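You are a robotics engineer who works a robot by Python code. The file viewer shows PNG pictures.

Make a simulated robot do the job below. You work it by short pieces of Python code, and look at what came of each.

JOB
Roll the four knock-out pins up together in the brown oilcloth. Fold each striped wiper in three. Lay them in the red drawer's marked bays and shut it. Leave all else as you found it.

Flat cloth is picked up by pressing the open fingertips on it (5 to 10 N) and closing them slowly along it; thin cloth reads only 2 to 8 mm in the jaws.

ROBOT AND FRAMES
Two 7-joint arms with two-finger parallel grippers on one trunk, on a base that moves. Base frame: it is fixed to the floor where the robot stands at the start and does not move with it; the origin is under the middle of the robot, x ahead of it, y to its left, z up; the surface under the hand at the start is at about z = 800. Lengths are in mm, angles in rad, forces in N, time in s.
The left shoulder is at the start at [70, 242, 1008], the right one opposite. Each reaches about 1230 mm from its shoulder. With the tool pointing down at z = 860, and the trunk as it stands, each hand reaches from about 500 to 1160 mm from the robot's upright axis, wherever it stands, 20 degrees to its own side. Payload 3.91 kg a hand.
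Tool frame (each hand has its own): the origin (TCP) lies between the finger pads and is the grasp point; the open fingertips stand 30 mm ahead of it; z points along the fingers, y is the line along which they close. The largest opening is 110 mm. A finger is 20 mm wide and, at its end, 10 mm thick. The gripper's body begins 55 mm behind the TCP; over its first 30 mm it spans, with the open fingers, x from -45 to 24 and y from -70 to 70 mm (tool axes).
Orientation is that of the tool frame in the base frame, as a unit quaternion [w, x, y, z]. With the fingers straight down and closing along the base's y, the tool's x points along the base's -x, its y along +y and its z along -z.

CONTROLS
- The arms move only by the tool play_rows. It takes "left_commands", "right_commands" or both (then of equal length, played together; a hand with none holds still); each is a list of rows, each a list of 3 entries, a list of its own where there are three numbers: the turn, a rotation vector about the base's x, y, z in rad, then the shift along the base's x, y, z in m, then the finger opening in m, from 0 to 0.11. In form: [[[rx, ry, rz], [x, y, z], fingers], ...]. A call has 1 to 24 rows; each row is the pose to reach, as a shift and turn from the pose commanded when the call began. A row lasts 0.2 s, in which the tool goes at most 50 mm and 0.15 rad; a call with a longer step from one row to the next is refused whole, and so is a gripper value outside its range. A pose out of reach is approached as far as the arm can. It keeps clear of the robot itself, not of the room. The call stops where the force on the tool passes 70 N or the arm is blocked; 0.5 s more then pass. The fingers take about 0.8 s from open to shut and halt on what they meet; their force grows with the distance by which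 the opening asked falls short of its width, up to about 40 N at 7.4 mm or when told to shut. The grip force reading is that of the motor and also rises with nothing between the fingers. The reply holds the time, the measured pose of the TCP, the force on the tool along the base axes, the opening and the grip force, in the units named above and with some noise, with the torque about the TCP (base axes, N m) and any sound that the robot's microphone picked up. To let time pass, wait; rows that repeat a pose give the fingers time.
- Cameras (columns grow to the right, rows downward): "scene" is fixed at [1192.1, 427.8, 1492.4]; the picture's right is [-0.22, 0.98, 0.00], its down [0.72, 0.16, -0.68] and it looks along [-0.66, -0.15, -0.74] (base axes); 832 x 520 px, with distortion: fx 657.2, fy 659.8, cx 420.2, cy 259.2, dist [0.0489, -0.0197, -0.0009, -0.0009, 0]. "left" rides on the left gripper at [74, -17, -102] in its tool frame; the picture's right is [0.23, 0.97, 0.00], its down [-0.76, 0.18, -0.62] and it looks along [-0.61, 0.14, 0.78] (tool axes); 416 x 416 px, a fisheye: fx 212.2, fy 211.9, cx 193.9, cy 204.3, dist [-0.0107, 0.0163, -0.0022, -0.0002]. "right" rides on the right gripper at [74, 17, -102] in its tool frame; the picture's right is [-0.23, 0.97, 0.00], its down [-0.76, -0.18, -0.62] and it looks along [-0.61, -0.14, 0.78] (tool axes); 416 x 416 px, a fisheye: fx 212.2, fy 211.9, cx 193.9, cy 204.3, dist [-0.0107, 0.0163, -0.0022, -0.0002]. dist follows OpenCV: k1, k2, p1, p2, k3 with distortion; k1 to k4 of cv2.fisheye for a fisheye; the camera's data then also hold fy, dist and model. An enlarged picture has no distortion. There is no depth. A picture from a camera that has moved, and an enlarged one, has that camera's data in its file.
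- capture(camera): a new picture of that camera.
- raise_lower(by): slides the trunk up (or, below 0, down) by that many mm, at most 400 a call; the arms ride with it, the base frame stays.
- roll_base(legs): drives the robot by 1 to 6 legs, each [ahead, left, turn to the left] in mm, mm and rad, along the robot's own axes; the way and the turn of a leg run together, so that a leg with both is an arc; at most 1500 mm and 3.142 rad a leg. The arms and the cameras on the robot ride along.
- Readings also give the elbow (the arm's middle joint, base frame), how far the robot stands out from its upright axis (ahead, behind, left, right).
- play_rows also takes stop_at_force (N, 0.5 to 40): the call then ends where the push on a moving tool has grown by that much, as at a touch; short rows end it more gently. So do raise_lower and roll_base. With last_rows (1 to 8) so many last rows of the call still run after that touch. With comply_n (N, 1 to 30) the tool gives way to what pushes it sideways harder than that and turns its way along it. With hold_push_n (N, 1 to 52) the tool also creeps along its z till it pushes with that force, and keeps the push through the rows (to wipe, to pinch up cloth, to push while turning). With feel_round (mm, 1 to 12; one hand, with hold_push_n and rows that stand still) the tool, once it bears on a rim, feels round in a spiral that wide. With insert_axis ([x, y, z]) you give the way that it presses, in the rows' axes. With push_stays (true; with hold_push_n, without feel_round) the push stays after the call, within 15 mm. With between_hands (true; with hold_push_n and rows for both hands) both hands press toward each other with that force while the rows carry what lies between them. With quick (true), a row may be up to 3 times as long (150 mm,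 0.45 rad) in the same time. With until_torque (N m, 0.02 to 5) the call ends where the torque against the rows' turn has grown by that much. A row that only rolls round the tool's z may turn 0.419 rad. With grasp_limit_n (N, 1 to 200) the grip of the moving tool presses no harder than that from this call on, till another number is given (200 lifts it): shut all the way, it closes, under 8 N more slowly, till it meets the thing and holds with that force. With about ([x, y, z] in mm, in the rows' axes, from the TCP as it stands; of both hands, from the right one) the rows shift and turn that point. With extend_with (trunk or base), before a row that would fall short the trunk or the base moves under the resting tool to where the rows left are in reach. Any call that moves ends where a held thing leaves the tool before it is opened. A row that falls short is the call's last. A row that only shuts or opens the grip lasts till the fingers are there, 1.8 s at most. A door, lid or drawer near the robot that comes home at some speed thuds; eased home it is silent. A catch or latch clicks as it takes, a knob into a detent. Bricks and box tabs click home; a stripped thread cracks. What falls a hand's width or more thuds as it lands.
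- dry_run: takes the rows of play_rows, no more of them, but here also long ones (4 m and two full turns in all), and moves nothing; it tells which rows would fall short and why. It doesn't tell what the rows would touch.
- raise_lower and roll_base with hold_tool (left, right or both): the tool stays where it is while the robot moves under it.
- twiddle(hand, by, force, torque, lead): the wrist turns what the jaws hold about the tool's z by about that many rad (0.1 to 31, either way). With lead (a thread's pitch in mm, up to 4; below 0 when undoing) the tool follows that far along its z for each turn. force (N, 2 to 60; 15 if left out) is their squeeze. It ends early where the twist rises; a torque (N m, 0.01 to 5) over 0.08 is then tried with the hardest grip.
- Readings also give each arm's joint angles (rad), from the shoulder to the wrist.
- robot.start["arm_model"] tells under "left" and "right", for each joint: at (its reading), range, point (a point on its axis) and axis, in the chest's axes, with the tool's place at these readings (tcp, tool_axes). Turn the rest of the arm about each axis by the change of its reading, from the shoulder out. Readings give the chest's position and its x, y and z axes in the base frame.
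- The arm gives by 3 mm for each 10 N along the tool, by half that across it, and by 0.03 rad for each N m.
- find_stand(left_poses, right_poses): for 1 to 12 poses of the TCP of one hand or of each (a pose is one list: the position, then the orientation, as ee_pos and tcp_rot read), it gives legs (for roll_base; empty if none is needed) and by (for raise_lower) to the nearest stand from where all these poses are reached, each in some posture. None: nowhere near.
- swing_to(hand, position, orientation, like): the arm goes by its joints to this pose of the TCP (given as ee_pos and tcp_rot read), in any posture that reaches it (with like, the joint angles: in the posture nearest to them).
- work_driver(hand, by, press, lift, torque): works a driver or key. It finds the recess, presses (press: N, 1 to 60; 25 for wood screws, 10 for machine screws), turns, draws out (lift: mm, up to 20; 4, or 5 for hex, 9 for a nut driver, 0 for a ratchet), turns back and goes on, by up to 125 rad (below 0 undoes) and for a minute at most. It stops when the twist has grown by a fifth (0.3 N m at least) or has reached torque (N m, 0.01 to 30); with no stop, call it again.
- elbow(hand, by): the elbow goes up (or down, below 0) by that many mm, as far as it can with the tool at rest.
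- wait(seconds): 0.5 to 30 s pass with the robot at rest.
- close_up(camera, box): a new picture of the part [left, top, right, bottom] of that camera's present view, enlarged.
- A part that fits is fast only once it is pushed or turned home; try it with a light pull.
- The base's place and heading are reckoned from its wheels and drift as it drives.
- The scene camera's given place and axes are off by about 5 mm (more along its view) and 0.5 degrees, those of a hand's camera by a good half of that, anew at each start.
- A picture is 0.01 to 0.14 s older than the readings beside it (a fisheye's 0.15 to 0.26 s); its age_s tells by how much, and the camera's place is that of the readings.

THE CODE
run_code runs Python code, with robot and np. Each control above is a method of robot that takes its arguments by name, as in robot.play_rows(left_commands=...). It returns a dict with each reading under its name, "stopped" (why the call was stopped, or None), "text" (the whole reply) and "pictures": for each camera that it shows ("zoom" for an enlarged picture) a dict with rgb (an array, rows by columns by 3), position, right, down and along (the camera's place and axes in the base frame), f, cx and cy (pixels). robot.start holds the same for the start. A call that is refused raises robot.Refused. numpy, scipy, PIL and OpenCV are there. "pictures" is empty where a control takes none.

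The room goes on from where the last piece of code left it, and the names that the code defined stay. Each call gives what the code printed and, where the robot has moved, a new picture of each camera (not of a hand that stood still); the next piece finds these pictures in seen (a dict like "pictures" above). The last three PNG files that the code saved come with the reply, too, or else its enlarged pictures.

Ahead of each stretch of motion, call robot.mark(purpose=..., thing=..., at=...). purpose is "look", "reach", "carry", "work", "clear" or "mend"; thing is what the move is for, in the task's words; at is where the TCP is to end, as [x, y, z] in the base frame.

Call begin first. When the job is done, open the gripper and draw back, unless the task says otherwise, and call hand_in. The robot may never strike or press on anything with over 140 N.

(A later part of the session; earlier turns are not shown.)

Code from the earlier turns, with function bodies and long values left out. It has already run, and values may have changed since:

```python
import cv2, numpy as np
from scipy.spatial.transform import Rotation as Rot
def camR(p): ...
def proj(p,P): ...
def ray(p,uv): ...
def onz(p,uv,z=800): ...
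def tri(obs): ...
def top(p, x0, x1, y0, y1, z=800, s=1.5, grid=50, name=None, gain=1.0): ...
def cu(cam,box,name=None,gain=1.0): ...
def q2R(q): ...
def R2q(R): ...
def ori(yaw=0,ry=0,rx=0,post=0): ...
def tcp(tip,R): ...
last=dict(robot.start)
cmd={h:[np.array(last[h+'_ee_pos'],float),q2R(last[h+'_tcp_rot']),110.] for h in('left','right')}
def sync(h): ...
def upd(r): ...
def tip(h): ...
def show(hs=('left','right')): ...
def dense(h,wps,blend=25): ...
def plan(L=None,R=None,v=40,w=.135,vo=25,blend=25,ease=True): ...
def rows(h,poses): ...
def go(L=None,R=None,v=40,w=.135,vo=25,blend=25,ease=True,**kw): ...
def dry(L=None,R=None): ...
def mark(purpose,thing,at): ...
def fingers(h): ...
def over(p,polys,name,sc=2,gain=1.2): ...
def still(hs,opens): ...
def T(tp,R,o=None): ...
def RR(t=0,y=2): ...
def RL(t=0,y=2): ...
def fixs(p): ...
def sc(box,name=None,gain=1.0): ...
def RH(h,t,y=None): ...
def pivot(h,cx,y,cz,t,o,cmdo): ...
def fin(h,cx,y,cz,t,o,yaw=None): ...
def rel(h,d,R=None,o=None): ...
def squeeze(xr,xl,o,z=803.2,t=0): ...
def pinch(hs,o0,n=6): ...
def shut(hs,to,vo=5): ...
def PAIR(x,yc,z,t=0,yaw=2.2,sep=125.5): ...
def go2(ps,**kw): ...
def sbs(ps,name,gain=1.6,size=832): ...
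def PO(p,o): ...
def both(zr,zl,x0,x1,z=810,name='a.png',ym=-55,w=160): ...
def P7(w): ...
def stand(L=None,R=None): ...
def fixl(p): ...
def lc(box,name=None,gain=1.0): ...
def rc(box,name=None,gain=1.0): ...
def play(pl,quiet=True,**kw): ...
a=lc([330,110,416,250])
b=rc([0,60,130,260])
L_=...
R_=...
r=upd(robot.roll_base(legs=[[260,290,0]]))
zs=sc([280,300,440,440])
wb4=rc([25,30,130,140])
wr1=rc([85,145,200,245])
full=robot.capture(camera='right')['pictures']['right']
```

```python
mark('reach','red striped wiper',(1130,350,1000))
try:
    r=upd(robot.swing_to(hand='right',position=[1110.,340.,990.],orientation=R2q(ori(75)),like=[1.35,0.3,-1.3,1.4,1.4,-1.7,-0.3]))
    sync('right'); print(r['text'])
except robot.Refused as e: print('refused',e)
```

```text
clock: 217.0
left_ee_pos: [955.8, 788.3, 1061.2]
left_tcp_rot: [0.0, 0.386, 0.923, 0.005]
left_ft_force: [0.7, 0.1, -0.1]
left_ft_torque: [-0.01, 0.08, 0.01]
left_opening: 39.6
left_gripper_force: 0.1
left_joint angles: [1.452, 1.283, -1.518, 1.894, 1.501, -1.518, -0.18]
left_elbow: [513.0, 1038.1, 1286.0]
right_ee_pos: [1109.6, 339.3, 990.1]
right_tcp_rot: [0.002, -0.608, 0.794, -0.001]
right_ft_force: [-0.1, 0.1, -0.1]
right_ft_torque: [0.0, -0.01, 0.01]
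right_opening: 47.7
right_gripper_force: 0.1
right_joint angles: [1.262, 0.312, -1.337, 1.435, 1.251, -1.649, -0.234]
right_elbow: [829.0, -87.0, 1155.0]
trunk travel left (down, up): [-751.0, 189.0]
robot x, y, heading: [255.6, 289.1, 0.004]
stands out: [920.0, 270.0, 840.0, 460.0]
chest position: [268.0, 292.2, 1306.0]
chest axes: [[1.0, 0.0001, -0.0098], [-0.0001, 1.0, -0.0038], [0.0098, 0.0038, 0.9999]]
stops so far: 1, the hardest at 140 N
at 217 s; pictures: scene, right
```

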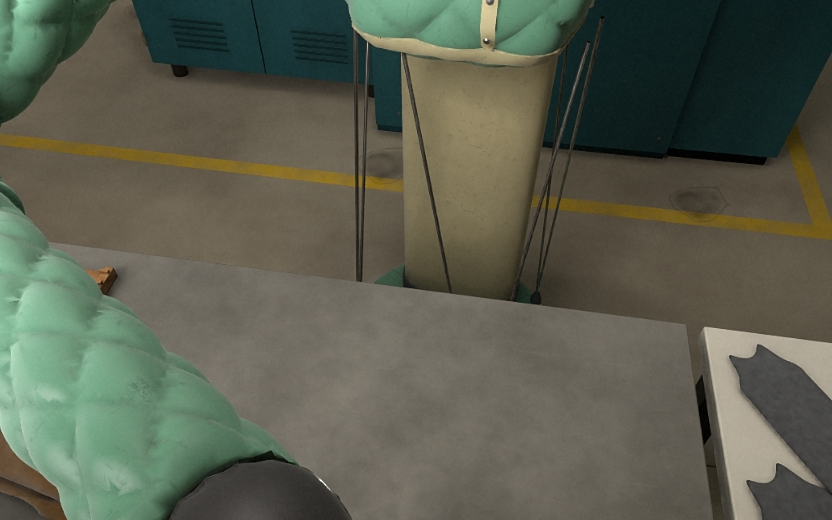

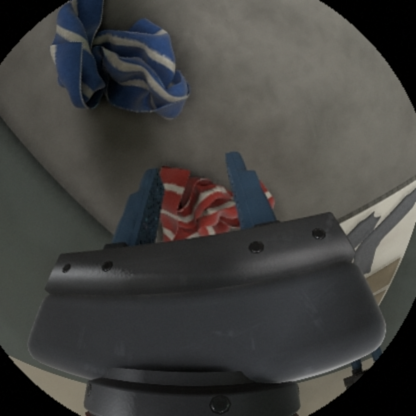

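```python
wb5=rc([40,0,200,130]); wr2=rc([140,140,290,250])
mark('reach','red striped wiper corner',(1075,500,900))
go(L=[((1075,520,925),ori(10),40)],v=45)
show()
wr3=lc([100,60,330,260]); sbs([wr2,wr3],'a.png',1.7); sbs([wb5],'b.png',1.7)
```

```text
left tcp [1074.   518.7  925.5] tip [1073.8  518.7  895.5] F [0.2, -0.1, -0.1] open 39.6 gf 0.1 q [ 1.32  0.77 -1.55  1.66  1.37 -1.43  1.08] err [-1.  -1.3  0.5]
right tcp [1109.4  339.7  990.2] tip [1109.5  339.7  960.2] F [0.3, -0.2, -0.4] open 47.7 gf 0.1 q [ 1.26  0.31 -1.34  1.44  1.25 -1.65 -0.23] err [-0.2  0.4  0.1]
at 219 s; pictures: scene, left, a.png, b.png
```

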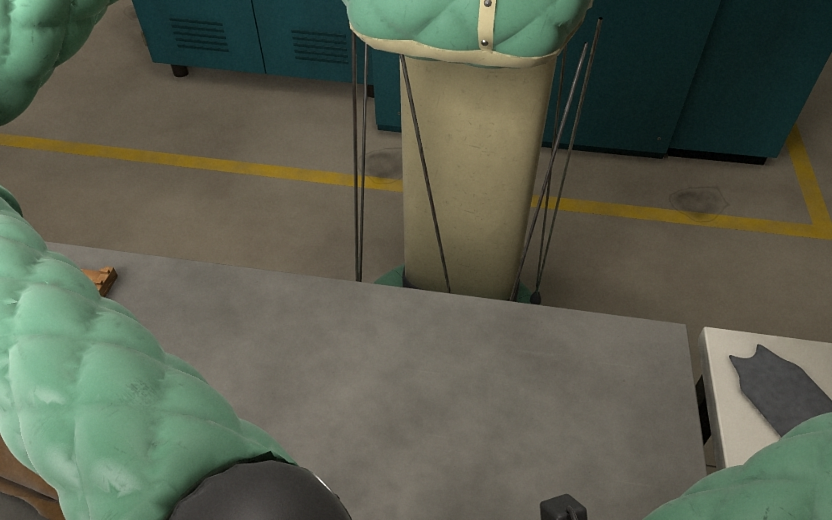

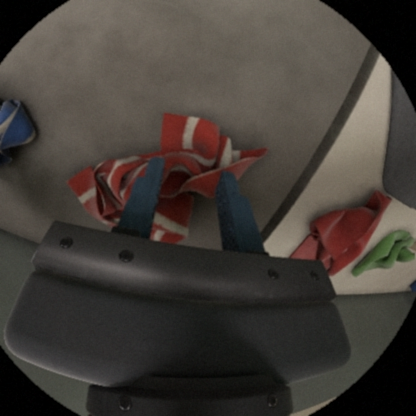

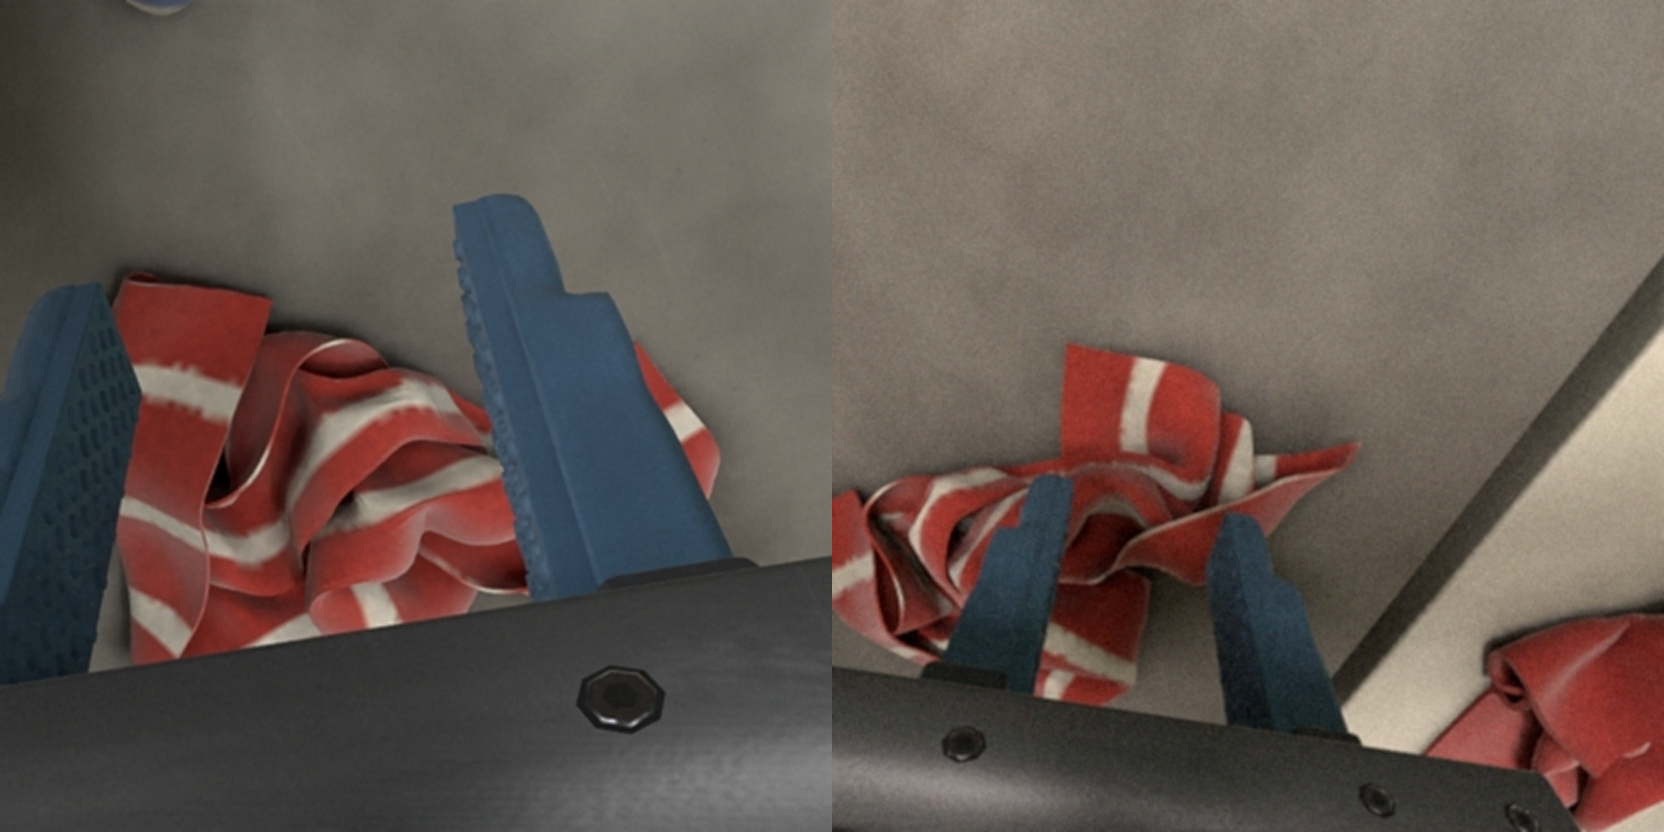

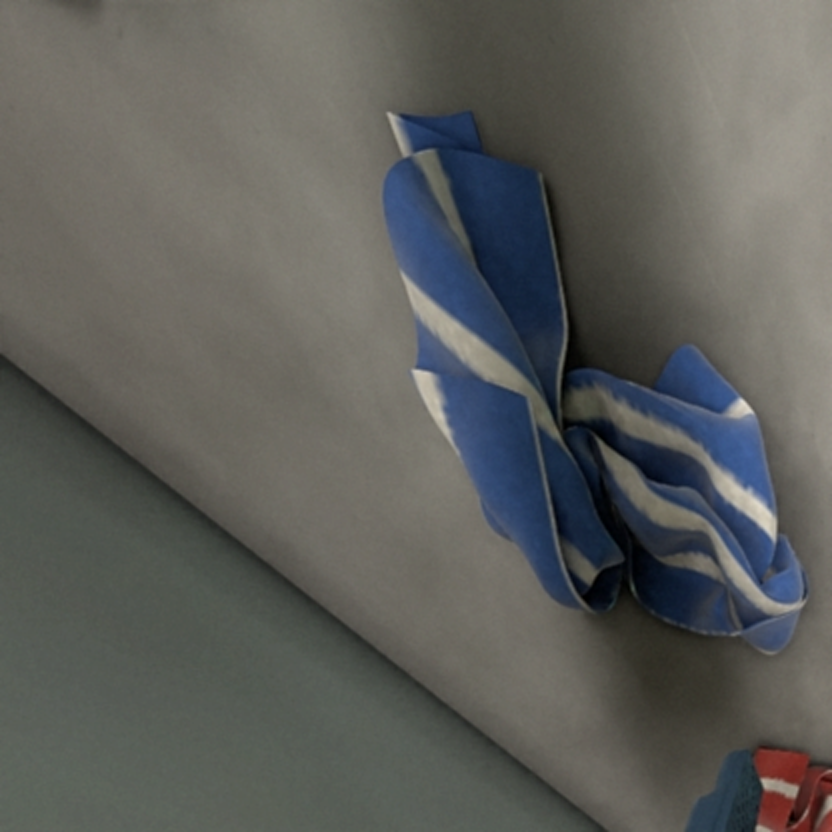

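```python
def H(u,v,off=0): return ((u-off+.5)/2-.5,(v+.5)/2-.5)
print('C1',tri([(wr1,H(1125,232,832)),(wr2,H(272,299)),(wr3,H(855,489,832))]))
print('C1 fold',tri([(wr1,H(983,197,832)),(wr2,H(127,280))]))
print('C1 stripe at side edge',tri([(wr1,H(1092,312,832)),(wr2,H(241,387))]))
print('C2',tri([(wr1,H(1467,318,832)),(wr2,H(637,341)),(wr3,H(1067,345,832))]))
print('C2 stripe',tri([(wr1,H(1513,376,832)),(wr3,H(1137,357,832))]))
print('C2 edge',onz(wr3,[H(1067,345,832),H(1060,455,832),H(1137,357,832)],803))
a=lc([50,140,160,240]); b=rc([150,155,215,220]); sbs([a,b],'a.png',1.8); wr4=a; wr5=b
top(wr3,1030,1200,400,640,z=804,s=4,grid=10,name='b.png',gain=1.6)
```

```text
C1 (array([1156.756,  415.835,  804.899]), [0.9, 0.7, 0.2])
C1 fold (array([1191.706,  388.624,  806.996]), [0.7, 0.7])
C1 stripe at side edge (array([1179.27 ,  435.66 ,  812.155]), [1.0, 1.0])
C2 (array([1063.008,  483.892,  805.005]), [2.0, 1.4, 0.8])
C2 stripe (array([1054.41 ,  508.435,  813.976]), [0.6, 0.6])
C2 edge [[1064.157  483.229  803.   ]
 [1107.241  493.937  803.   ]
 [1057.748  509.193  803.   ]]
at 219 s; pictures: a.png, b.png
```

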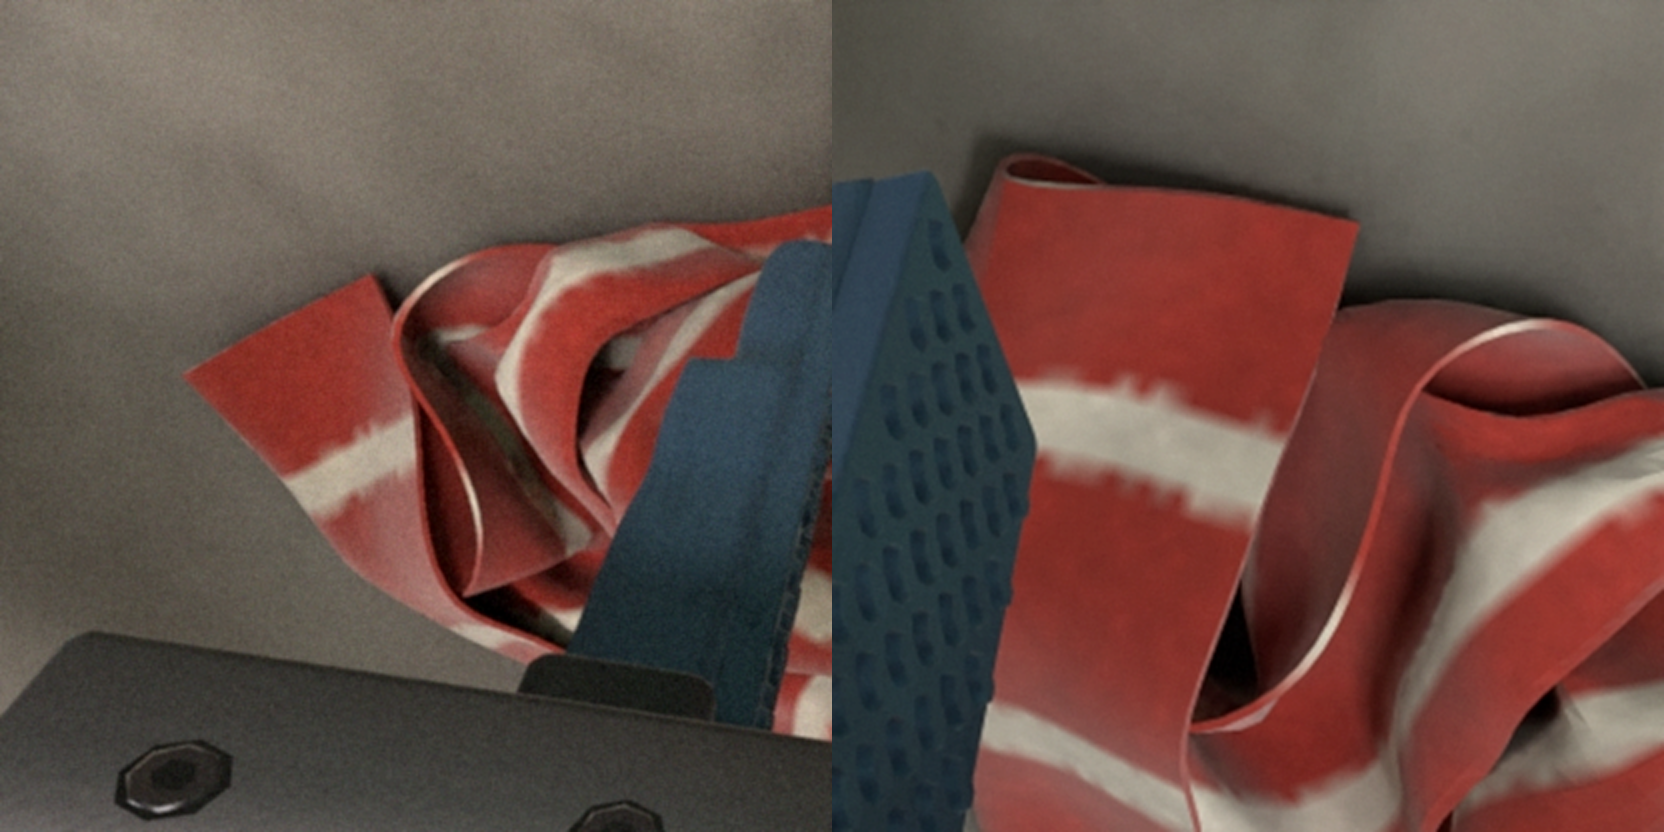

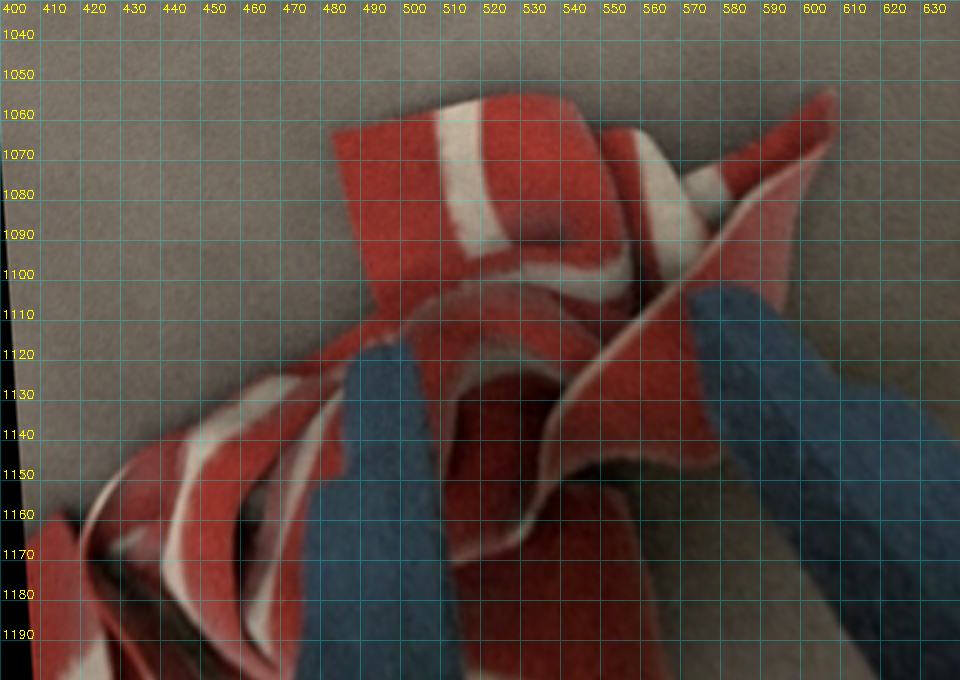

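```python
def u2(a): return np.array([np.cos(np.radians(a)),np.sin(np.radians(a)),0.])
def corner_pt(c,ea,side,o=18,along=12,ov=1):
    e=u2(ea); n=u2(ea+90*side); return np.array([c[0],c[1],0.])+along*e+(ov+o/2)*n
p=corner_pt((1063.5,483.5),14,+1,18)
mark('reach','red striped wiper corner',p+[0,0,831])
go(L=[T(p+[0,0,835],ori(14),18),T(p+[0,0,803],ori(14),18)],v=[30,12],blend=8,grasp_limit_n=200)
show(['left'])
za=lc([130,90,270,230])
pinch(('left',),18)
show(['left'])
zb=lc([130,90,270,230]); sbs([za,zb],'a.png',1.8)
```

```text
left tcp [1072.2  495.6  833.4] tip [1072.1  495.6  803.4] F [0.7, 0.2, -0.1] open 17.8 gf 0.1 q [ 1.22  0.7  -1.58  1.58  1.29 -1.34  1.15] err [-0.5 -0.5  0.4]
left tcp [1072.2  494.9  831.5] tip [1072.3  495.   801.5] F [1.2, 0.7, 6.0] open 0.0 gf 27.3 q [ 1.22  0.7  -1.58  1.58  1.28 -1.33  1.16] err [0.  0.  1.8]
at 224 s; pictures: scene, left, a.png
```

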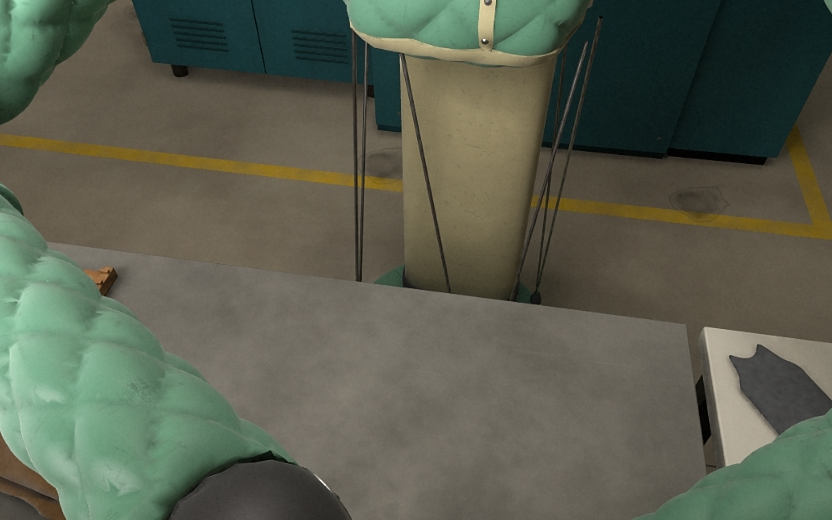

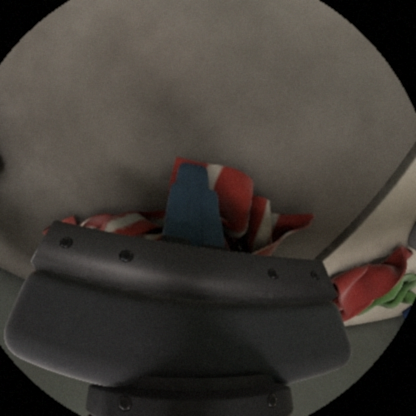

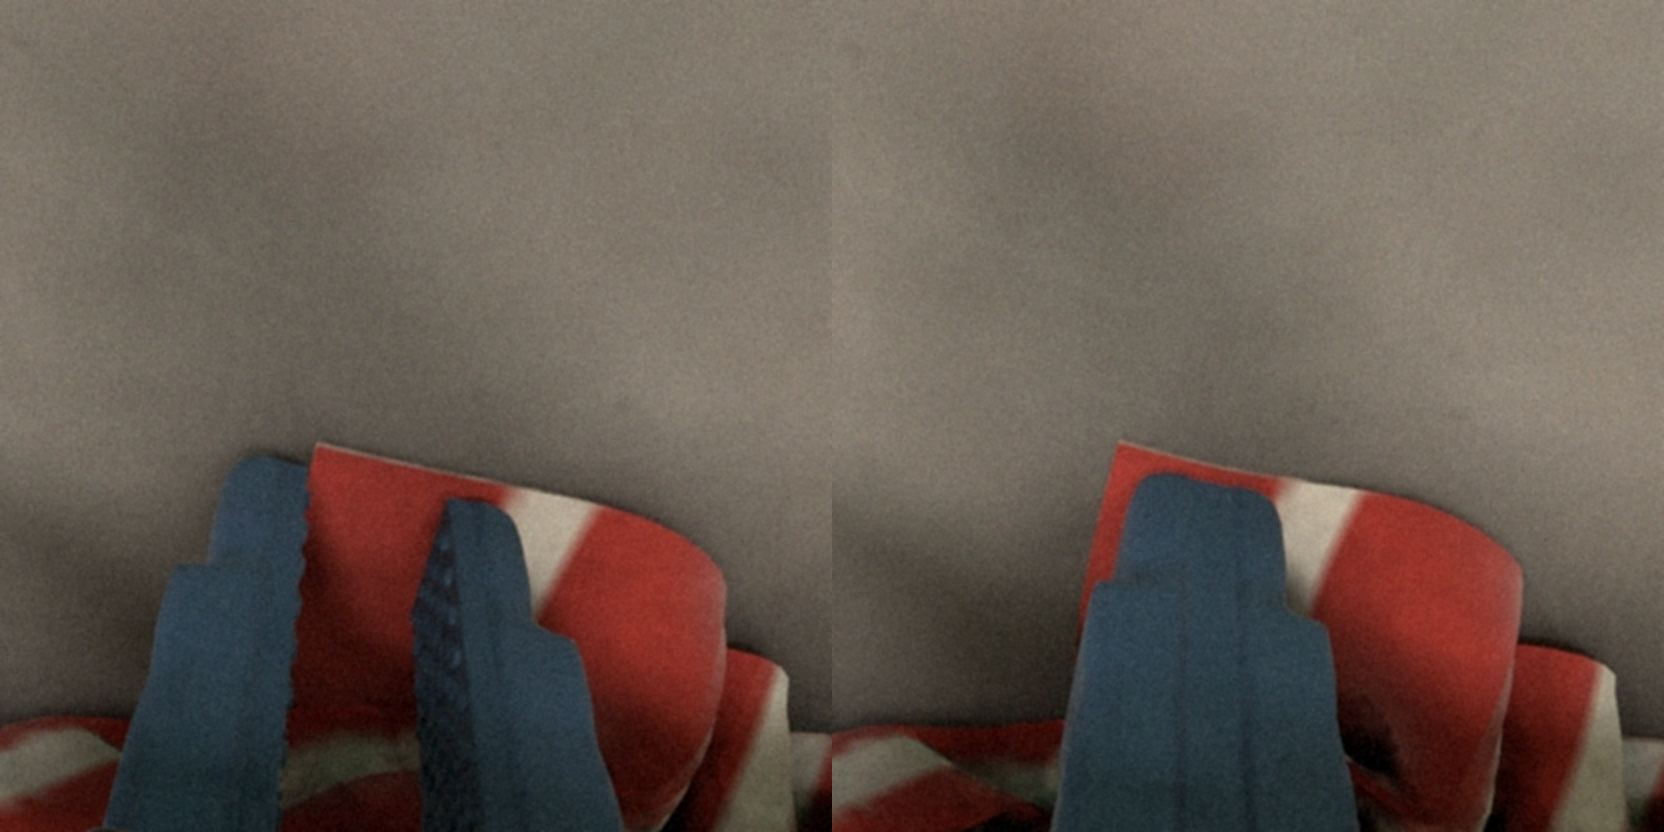

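```python
print(onz(zb,[H(1120,442,832),H(1082,625,832)],802.5))
c2=onz(zb,[H(1120,442,832)],802.5)[0]
p=corner_pt(c2,14,+1,24,along=12,ov=6)
mark('mend','red striped wiper corner',p+[0,0,831])
go(L=[rel('left',(0,0,12),None,0)],v=20)
go(L=[T(p+[0,0,814],ori(14),25),T(p+[0,0,803],ori(14),25)],v=6,vo=13,blend=0)
za=lc([130,90,270,230])
pinch(('left',),25)
show(['left'])
zb=lc([130,90,270,230]); sbs([za,zb],'a.png',1.8)
```

```text
[[1063.775  480.293  802.5  ]
 [1092.882  487.347  802.5  ]]
left tcp [1070.6  501.6  831.9] tip [1070.6  501.7  801.9] F [0.8, -0.1, 6.1] open 0.0 gf 31.2 q [ 1.21  0.71 -1.57  1.58  1.28 -1.34  1.14] err [0.  0.  1.8]
at 230 s; pictures: scene, left, a.png
```

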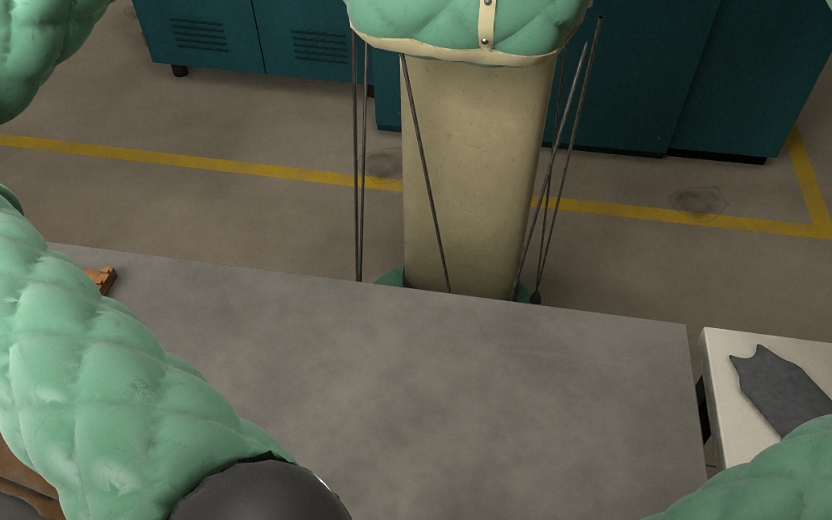

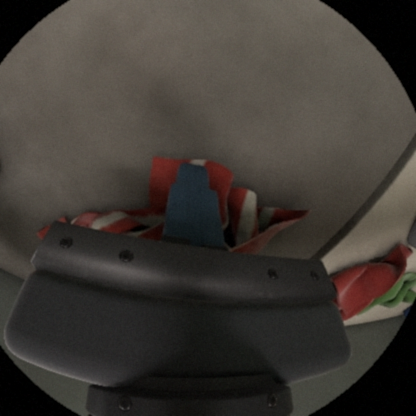

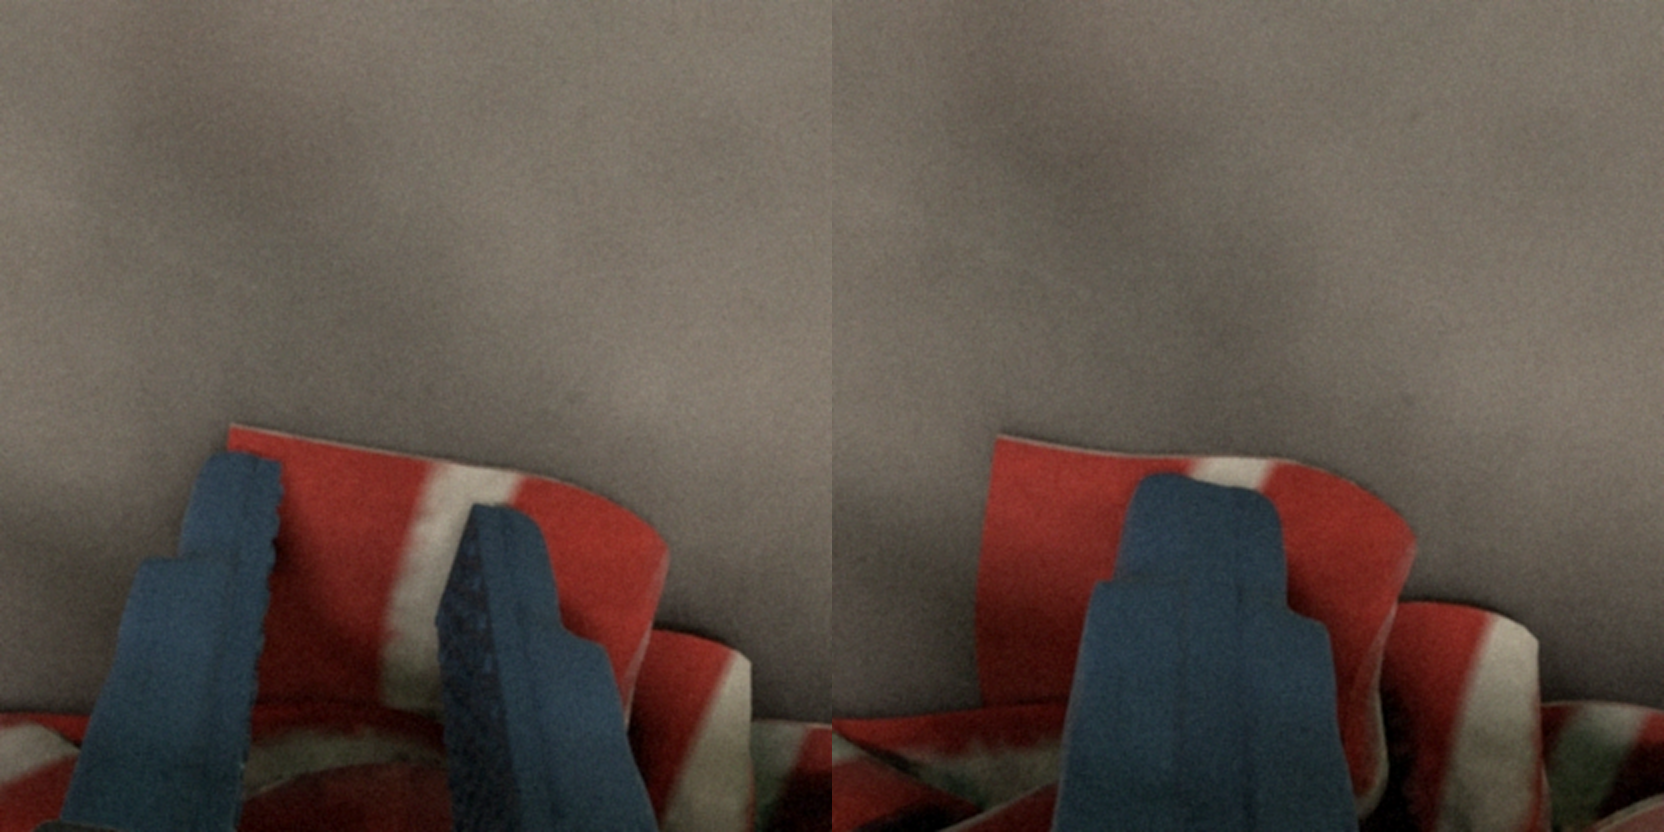

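```python
e_=onz(zb,[H(998,436,832),H(978,600,832),H(1190,458,832)],802.5); print(e_, np.degrees(np.arctan2(*(e_[1]-e_[0])[[1,0]])))
c2=e_[0]; ea=float(np.degrees(np.arctan2(*(e_[1]-e_[0])[[1,0]])))
def edge_pt(c,ea,side,o=23,depth=16,ov=6):
    """closing along the edge; the fingers reach depth mm onto the cloth"""
    return np.array([c[0],c[1],0.])+(ov+o/2)*u2(ea)+(depth-10)*u2(ea+90*side)
p=edge_pt(c2,ea,+1,23,15,6)
mark('mend','red striped wiper corner',p+[0,0,831])
go(L=[rel('left',(0,0,14),None,0),T(p+[0,0,838],ori(50),12),T(p+[0,0,822],ori(ea+90),23)],v=20,blend=5)
za=lc([110,70,290,250]); over(za,[f-[0,0,tip('left')[2]-802] for f in fingers('left')],'a.png',gain=1.8)
show(['left'])
```

```text
[[1068.795  472.7    802.5  ]
 [1094.391  478.914  802.5  ]
 [1060.355  496.423  802.5  ]] 13.645818042272673
left tcp [1084.3  481.4  852. ] tip [1084.3  481.2  822. ] F [0.6, 0.1, -0.3] open 21.8 gf 0.0 q [ 1.15  0.68 -1.43  1.57  1.24 -1.44  2.69] err [-0.3 -0.3  0. ]
at 234 s; pictures: scene, left, a.png
```

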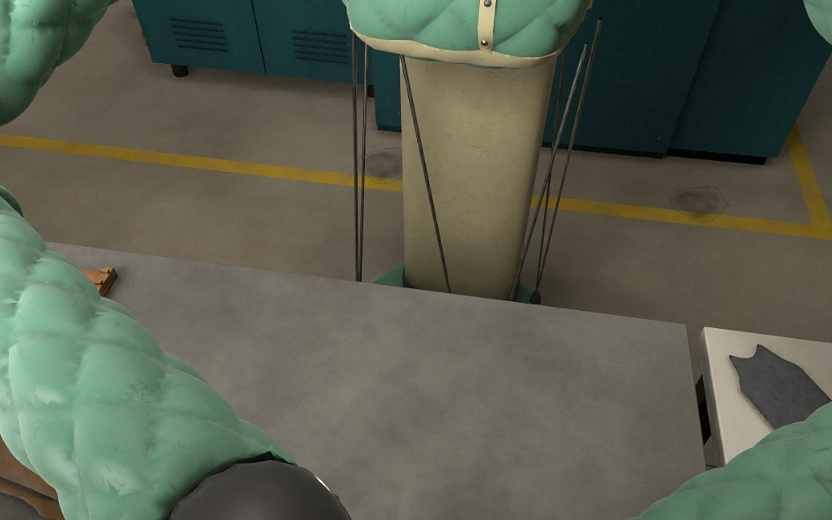

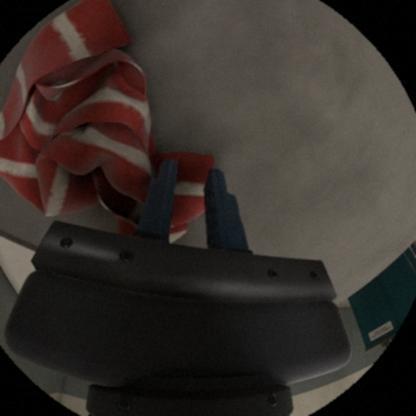

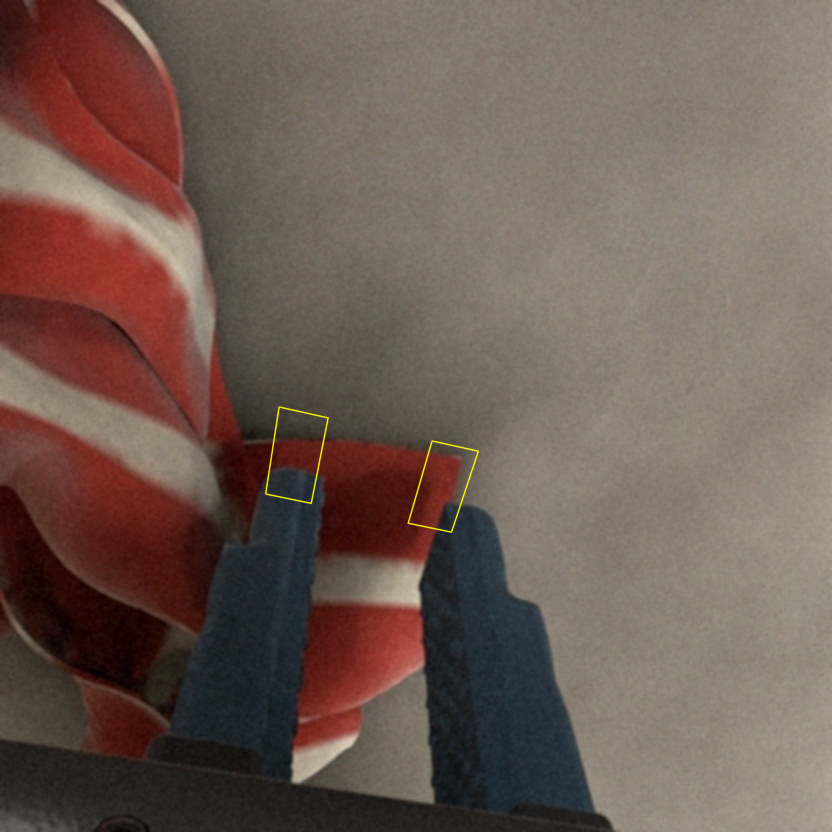

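```python
p=edge_pt(c2,ea,+1,23,18,7)
go(L=[T(p+[0,0,803],ori(ea+90),23)],v=10)
pinch(('left',),23,8)
show(['left'])
zb=lc([130,90,270,230],'a.png',1.8)
```

```text
left tcp [1084.9  484.9  832. ] tip [1085.1  484.9  802. ] F [-0.7, -0.2, 8.0] open 1.9 gf 0.0 q [ 1.12  0.67 -1.43  1.54  1.21 -1.41  2.68] err [0.  0.  2.4]
at 243 s; pictures: scene, left, a.png
```

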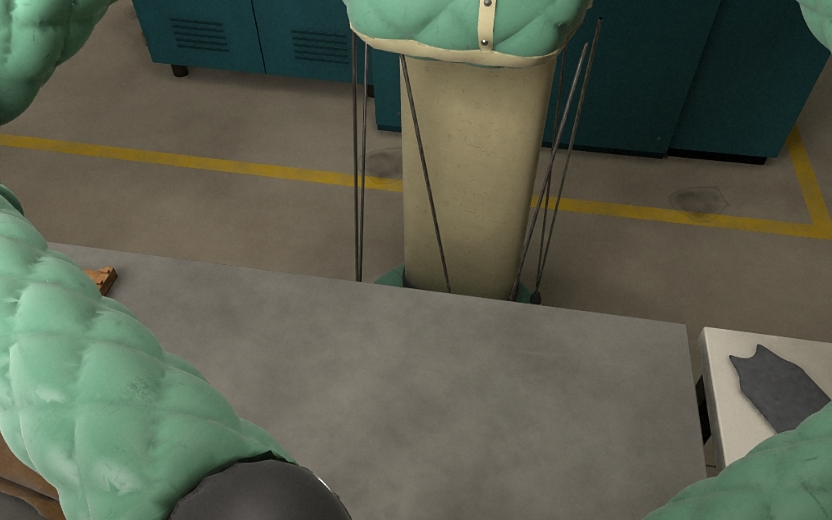

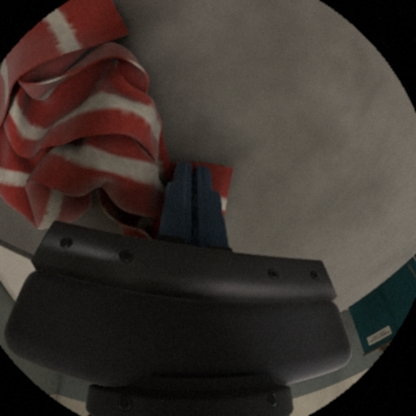

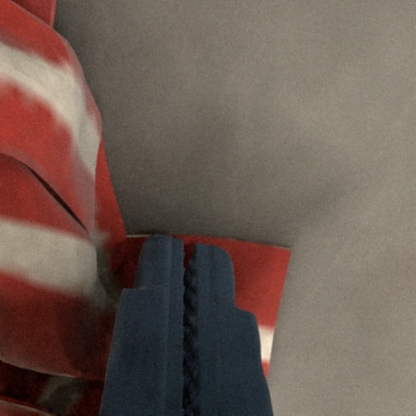

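```python
print(last['left_ft_force'],last['left_ft_torque'],last['left_tcp_rot'])
c2=onz(zb,[(291,248)],802.5)[0]; print(c2)
p=edge_pt(c2,ea,+1,25,18,8)
go(L=[rel('left',(0,0,8),None,3)],v=20)
go(L=[T(p+[0,0,808],ori(ea+90),25),T(p+[0,0,804.5],ori(ea+90),25),T(p+[0,0,804],ori(ea+90),25)],v=5,vo=13,blend=0)
F0=np.array(last['left_ft_force']); T0=np.array(last['left_ft_torque']); print('zero',F0,T0,last['left_opening'])
r=play(still(('left',),[25]*4),hold_push_n=8)
print(last['left_ft_force'],last['left_ft_torque'],last['left_tcp_rot'],tip('left'),last['left_opening'])
def share(h,F0,T0):
    F=np.array(last[h+'_ft_force'])-F0; Tq=(np.array(last[h+'_ft_torque'])-T0)*1000
    R=q2R(last[h+'_tcp_rot']); f=R.inv().apply(F); t=R.inv().apply(Tq)
    # contact at (x,y,30) in the tool frame
    return (t[0]+30*f[1])/f[2], -(t[1]-30*f[0])/f[2], -f[2]
print('contact y,x,N',share('left',F0,T0))
zb=lc([130,90,270,230],'a.png',1.8)
```

```text
[-0.7, -0.2, 8.0] [0.02, -0.04, 0.02] [-0.002, 0.785, -0.619, 0.002]
[1059.7    466.651  802.5  ]
zero [ 0.1  0.5 -0.5] [-0.06  0.01  0.01] 24.8
[-0.1, 0.0, 7.7] [-0.02, -0.1, 0.0] [0.0, 0.789, -0.615, 0.002] [1078.395  479.426  802.1  ] 24.8
contact y,x,N (np.float64(-15.27928828490053), np.float64(-3.1428821226619386), np.float64(8.199336097926555))
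at 246 s; pictures: scene, left, a.png
```

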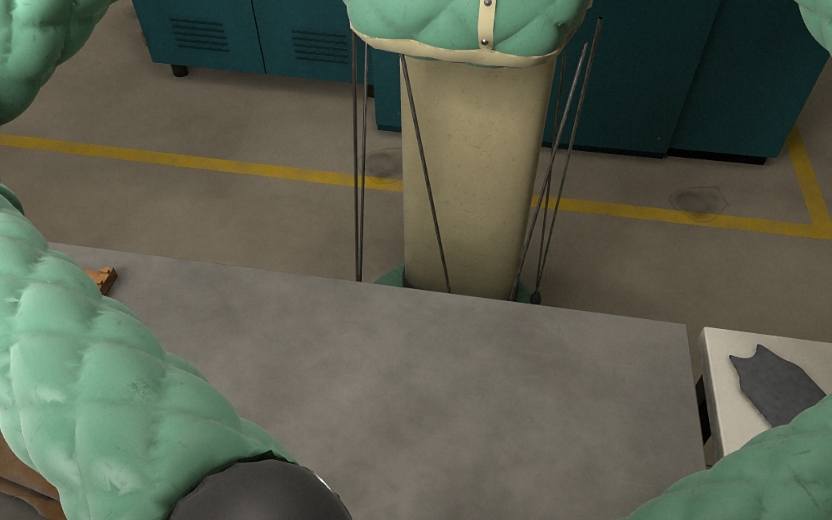

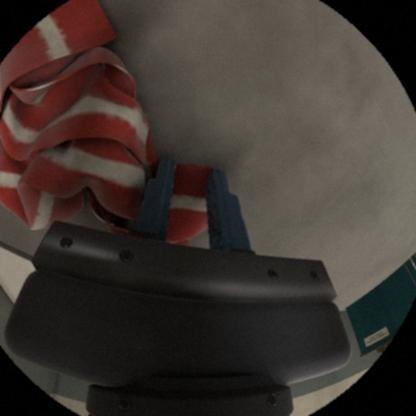

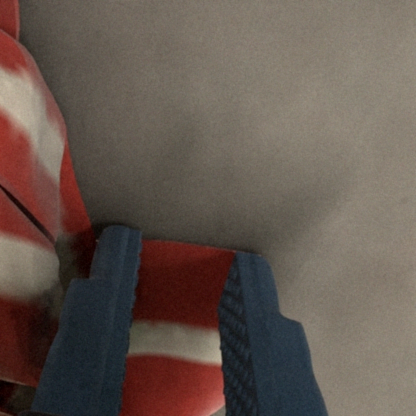

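```python
def lean(h,deg):
    R=cmd[h][1]; tp=cmd[h][0]+30*R.apply([0,0,1]); Rn=R*Rot.from_rotvec([np.radians(deg),0,0]); return (tcp(tp,Rn),Rn,cmd[h][2])
def level(hs,Z,n=8,step=1.0,tol=6,maxit=5):
    st={h:step for h in hs}; sg={h:0 for h in hs}
    for k in range(maxit):
        s={h:share(h,*Z[h]) for h in hs}; print('  share',{h:np.round(s[h],1) for h in hs},[round(tip(h)[2],1) for h in hs])
        if all(abs(s[h][0])<tol for h in hs): return True
        pl={}
        for h in hs:
            d=0 if abs(s[h][0])<tol else -np.sign(s[h][0])
            if d*sg[h]<0: st[h]/=2
            if d: sg[h]=d
            pl[h]=[lean(h,d*st[h])]*3
        play(pl,hold_push_n=n)
    s={h:share(h,*Z[h]) for h in hs}; print('  share',{h:np.round(s[h],1) for h in hs}); return all(abs(s[h][0])<tol for h in hs)
ok=level(('left',),{'left':(F0,T0)})
print(ok,last['left_tcp_rot'],tip('left'),np.array(last['left_ee_pos']))
```

```text
share {'left': array([-15.3,  -3.1,   8.2])} [np.float64(802.1)]
  share {'left': array([ -1.3, -10.6,   7.6])} [np.float64(801.8)]
True [-0.005, 0.788, -0.616, 0.006] [1078.368  479.415  801.804] [1077.9  479.4  831.8]
at 247 s; pictures: scene
```

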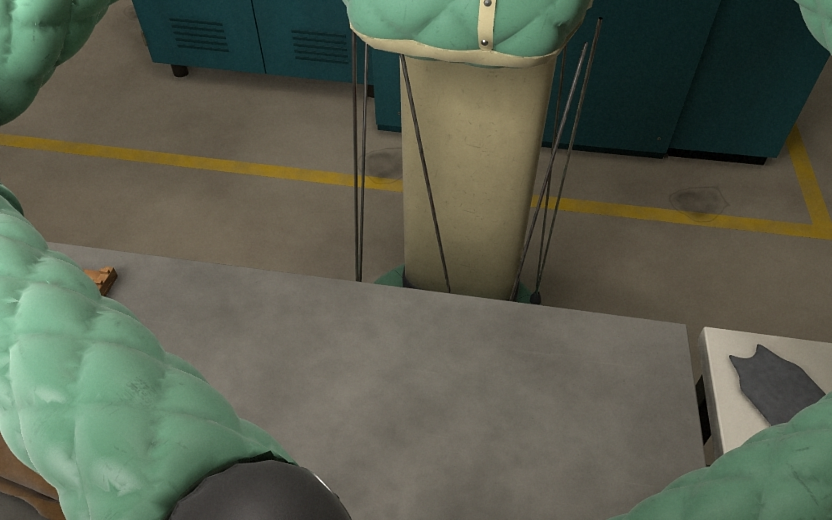

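```python
def closing(hs,o0,n=8):
    ops=[o for o in np.arange(o0-4,4,-4)]+[0,0,0]
    r=play(still(hs,ops),hold_push_n=n)
    for h in hs: cmd[h][0]=cmd[h][0]+np.array([0,0,-0.3*max(0,last[h+'_ft_force'][2])])
closing(('left',),25)
show(['left'])
zb=lc([130,90,270,230],'a.png',1.8)
```

```text
left tcp [1078.1  479.5  831.9] tip [1078.7  479.6  801.9] F [0.1, 0.7, 8.4] open 1.5 gf 40.4 q [ 1.11  0.67 -1.42  1.57  1.19 -1.42  2.71] err [0.  0.  2.5]
at 250 s; pictures: scene, left, a.png
```

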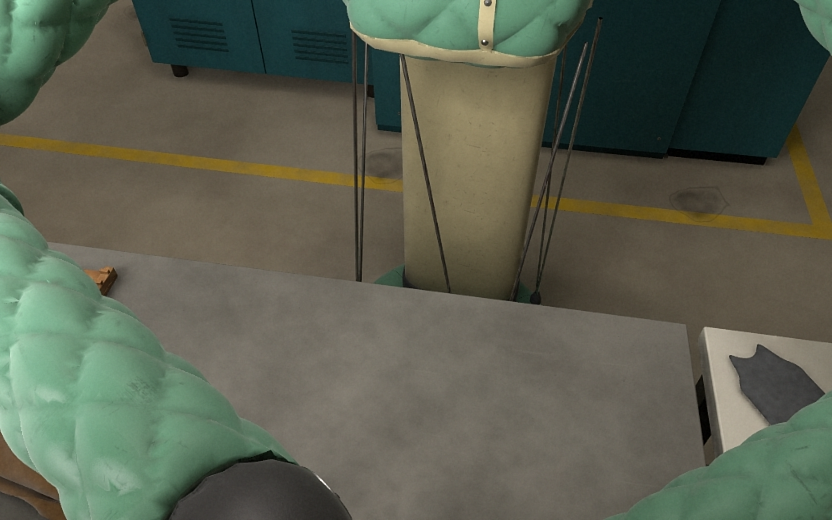

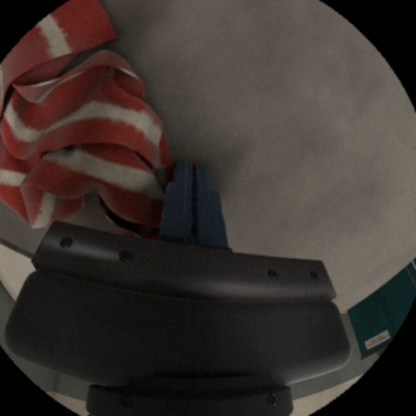

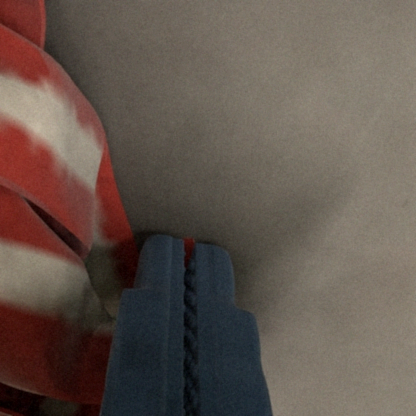

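```python
WL=[T((1050,495,835),ori(85)),T((960,520,980),ori(45)),T((830,510,1200),ori(0))]
WR=[((1090,310,995),ori(80),48),((980,250,1000),ori(88,0,20),48),T((830,280,960),ori(90,0,50),48)]
dry(L=WL,R=WR)
mark('work','shake out the red striped wiper',(830,510,1230))
go(L=WL,R=WR,v=[25,40,40],blend=40)
r=upd(robot.wait(seconds=1.0))
show(); print(last['left_elbow'],last['right_elbow'])
zs=sc([330,120,680,480],'a.png',1.4); zr=rc([60,20,340,260],'b.png',1.6)
```

```text
every row is in reach
left tcp [ 828.5  509.1 1228.5] tip [ 828.4  509.3 1198.5] F [0.4, 0.5, -0.6] open 1.5 gf 40.3 q [ 1.53  0.99 -1.25  2.27  1.73 -1.8   1.29] err [-1.5 -0.9 -1.5]
right tcp [829.8 257.2 979.1] tip [829.8 280.1 959.8] F [2.6, -0.6, 0.8] open 47.7 gf 0.0 q [ 0.76  0.84 -1.07  2.2   1.42 -0.94 -0.48] err [-0.2  0.2 -0.2]
[650.0, 964.0, 1305.0] [604.0, -335.0, 1040.0]
at 256 s; pictures: scene, right, left, a.png, b.png
```

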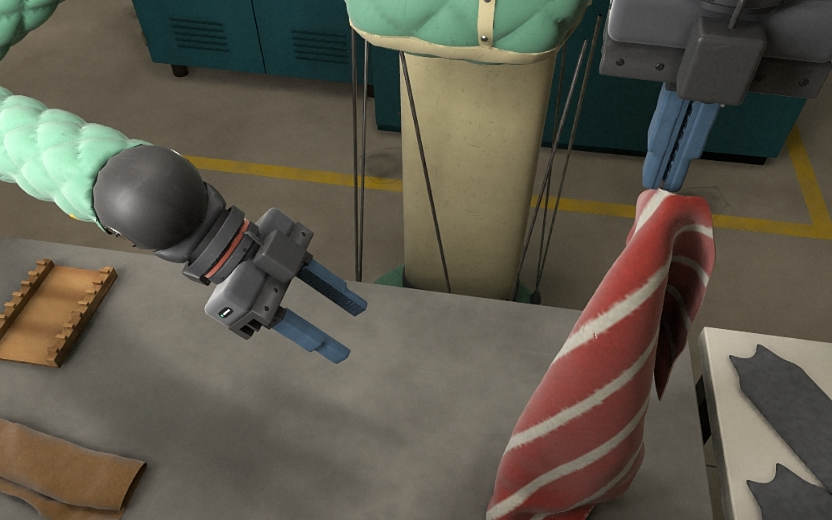

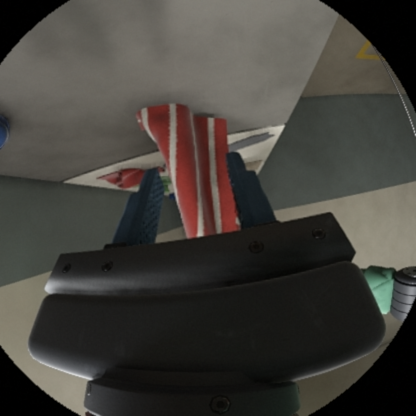

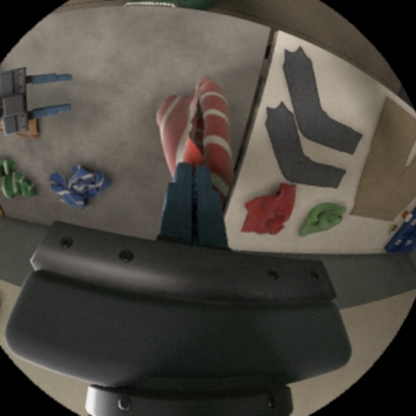

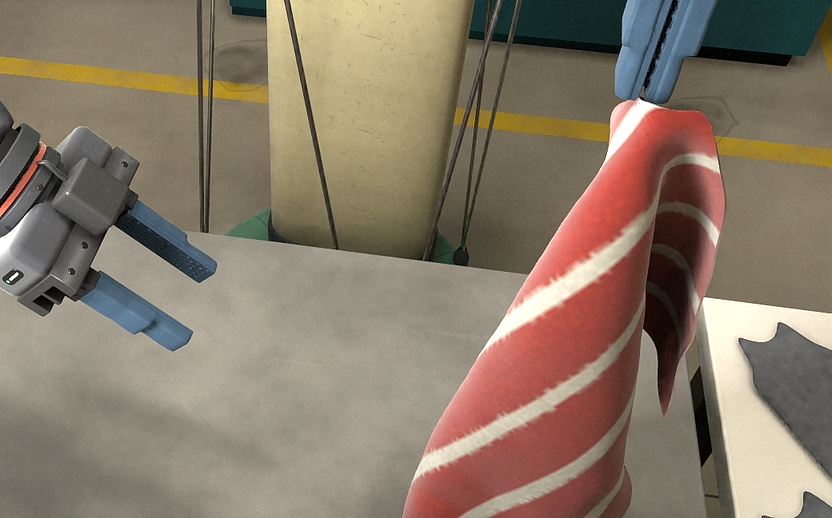

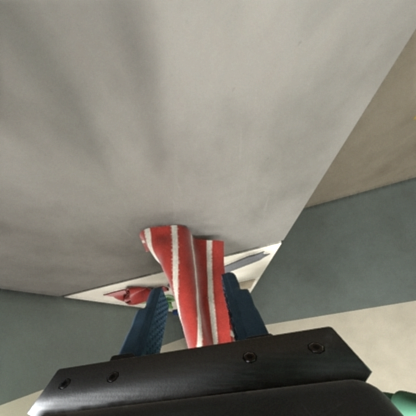

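```python
zr=rc([125,85,255,240]); zl=lc([145,60,255,200]); sbs([zr,zl],'a.png',1.7)
zs=sc([470,180,730,520],'b.png',1.5)
```

```text
at 259 s; pictures: a.png, b.png
```

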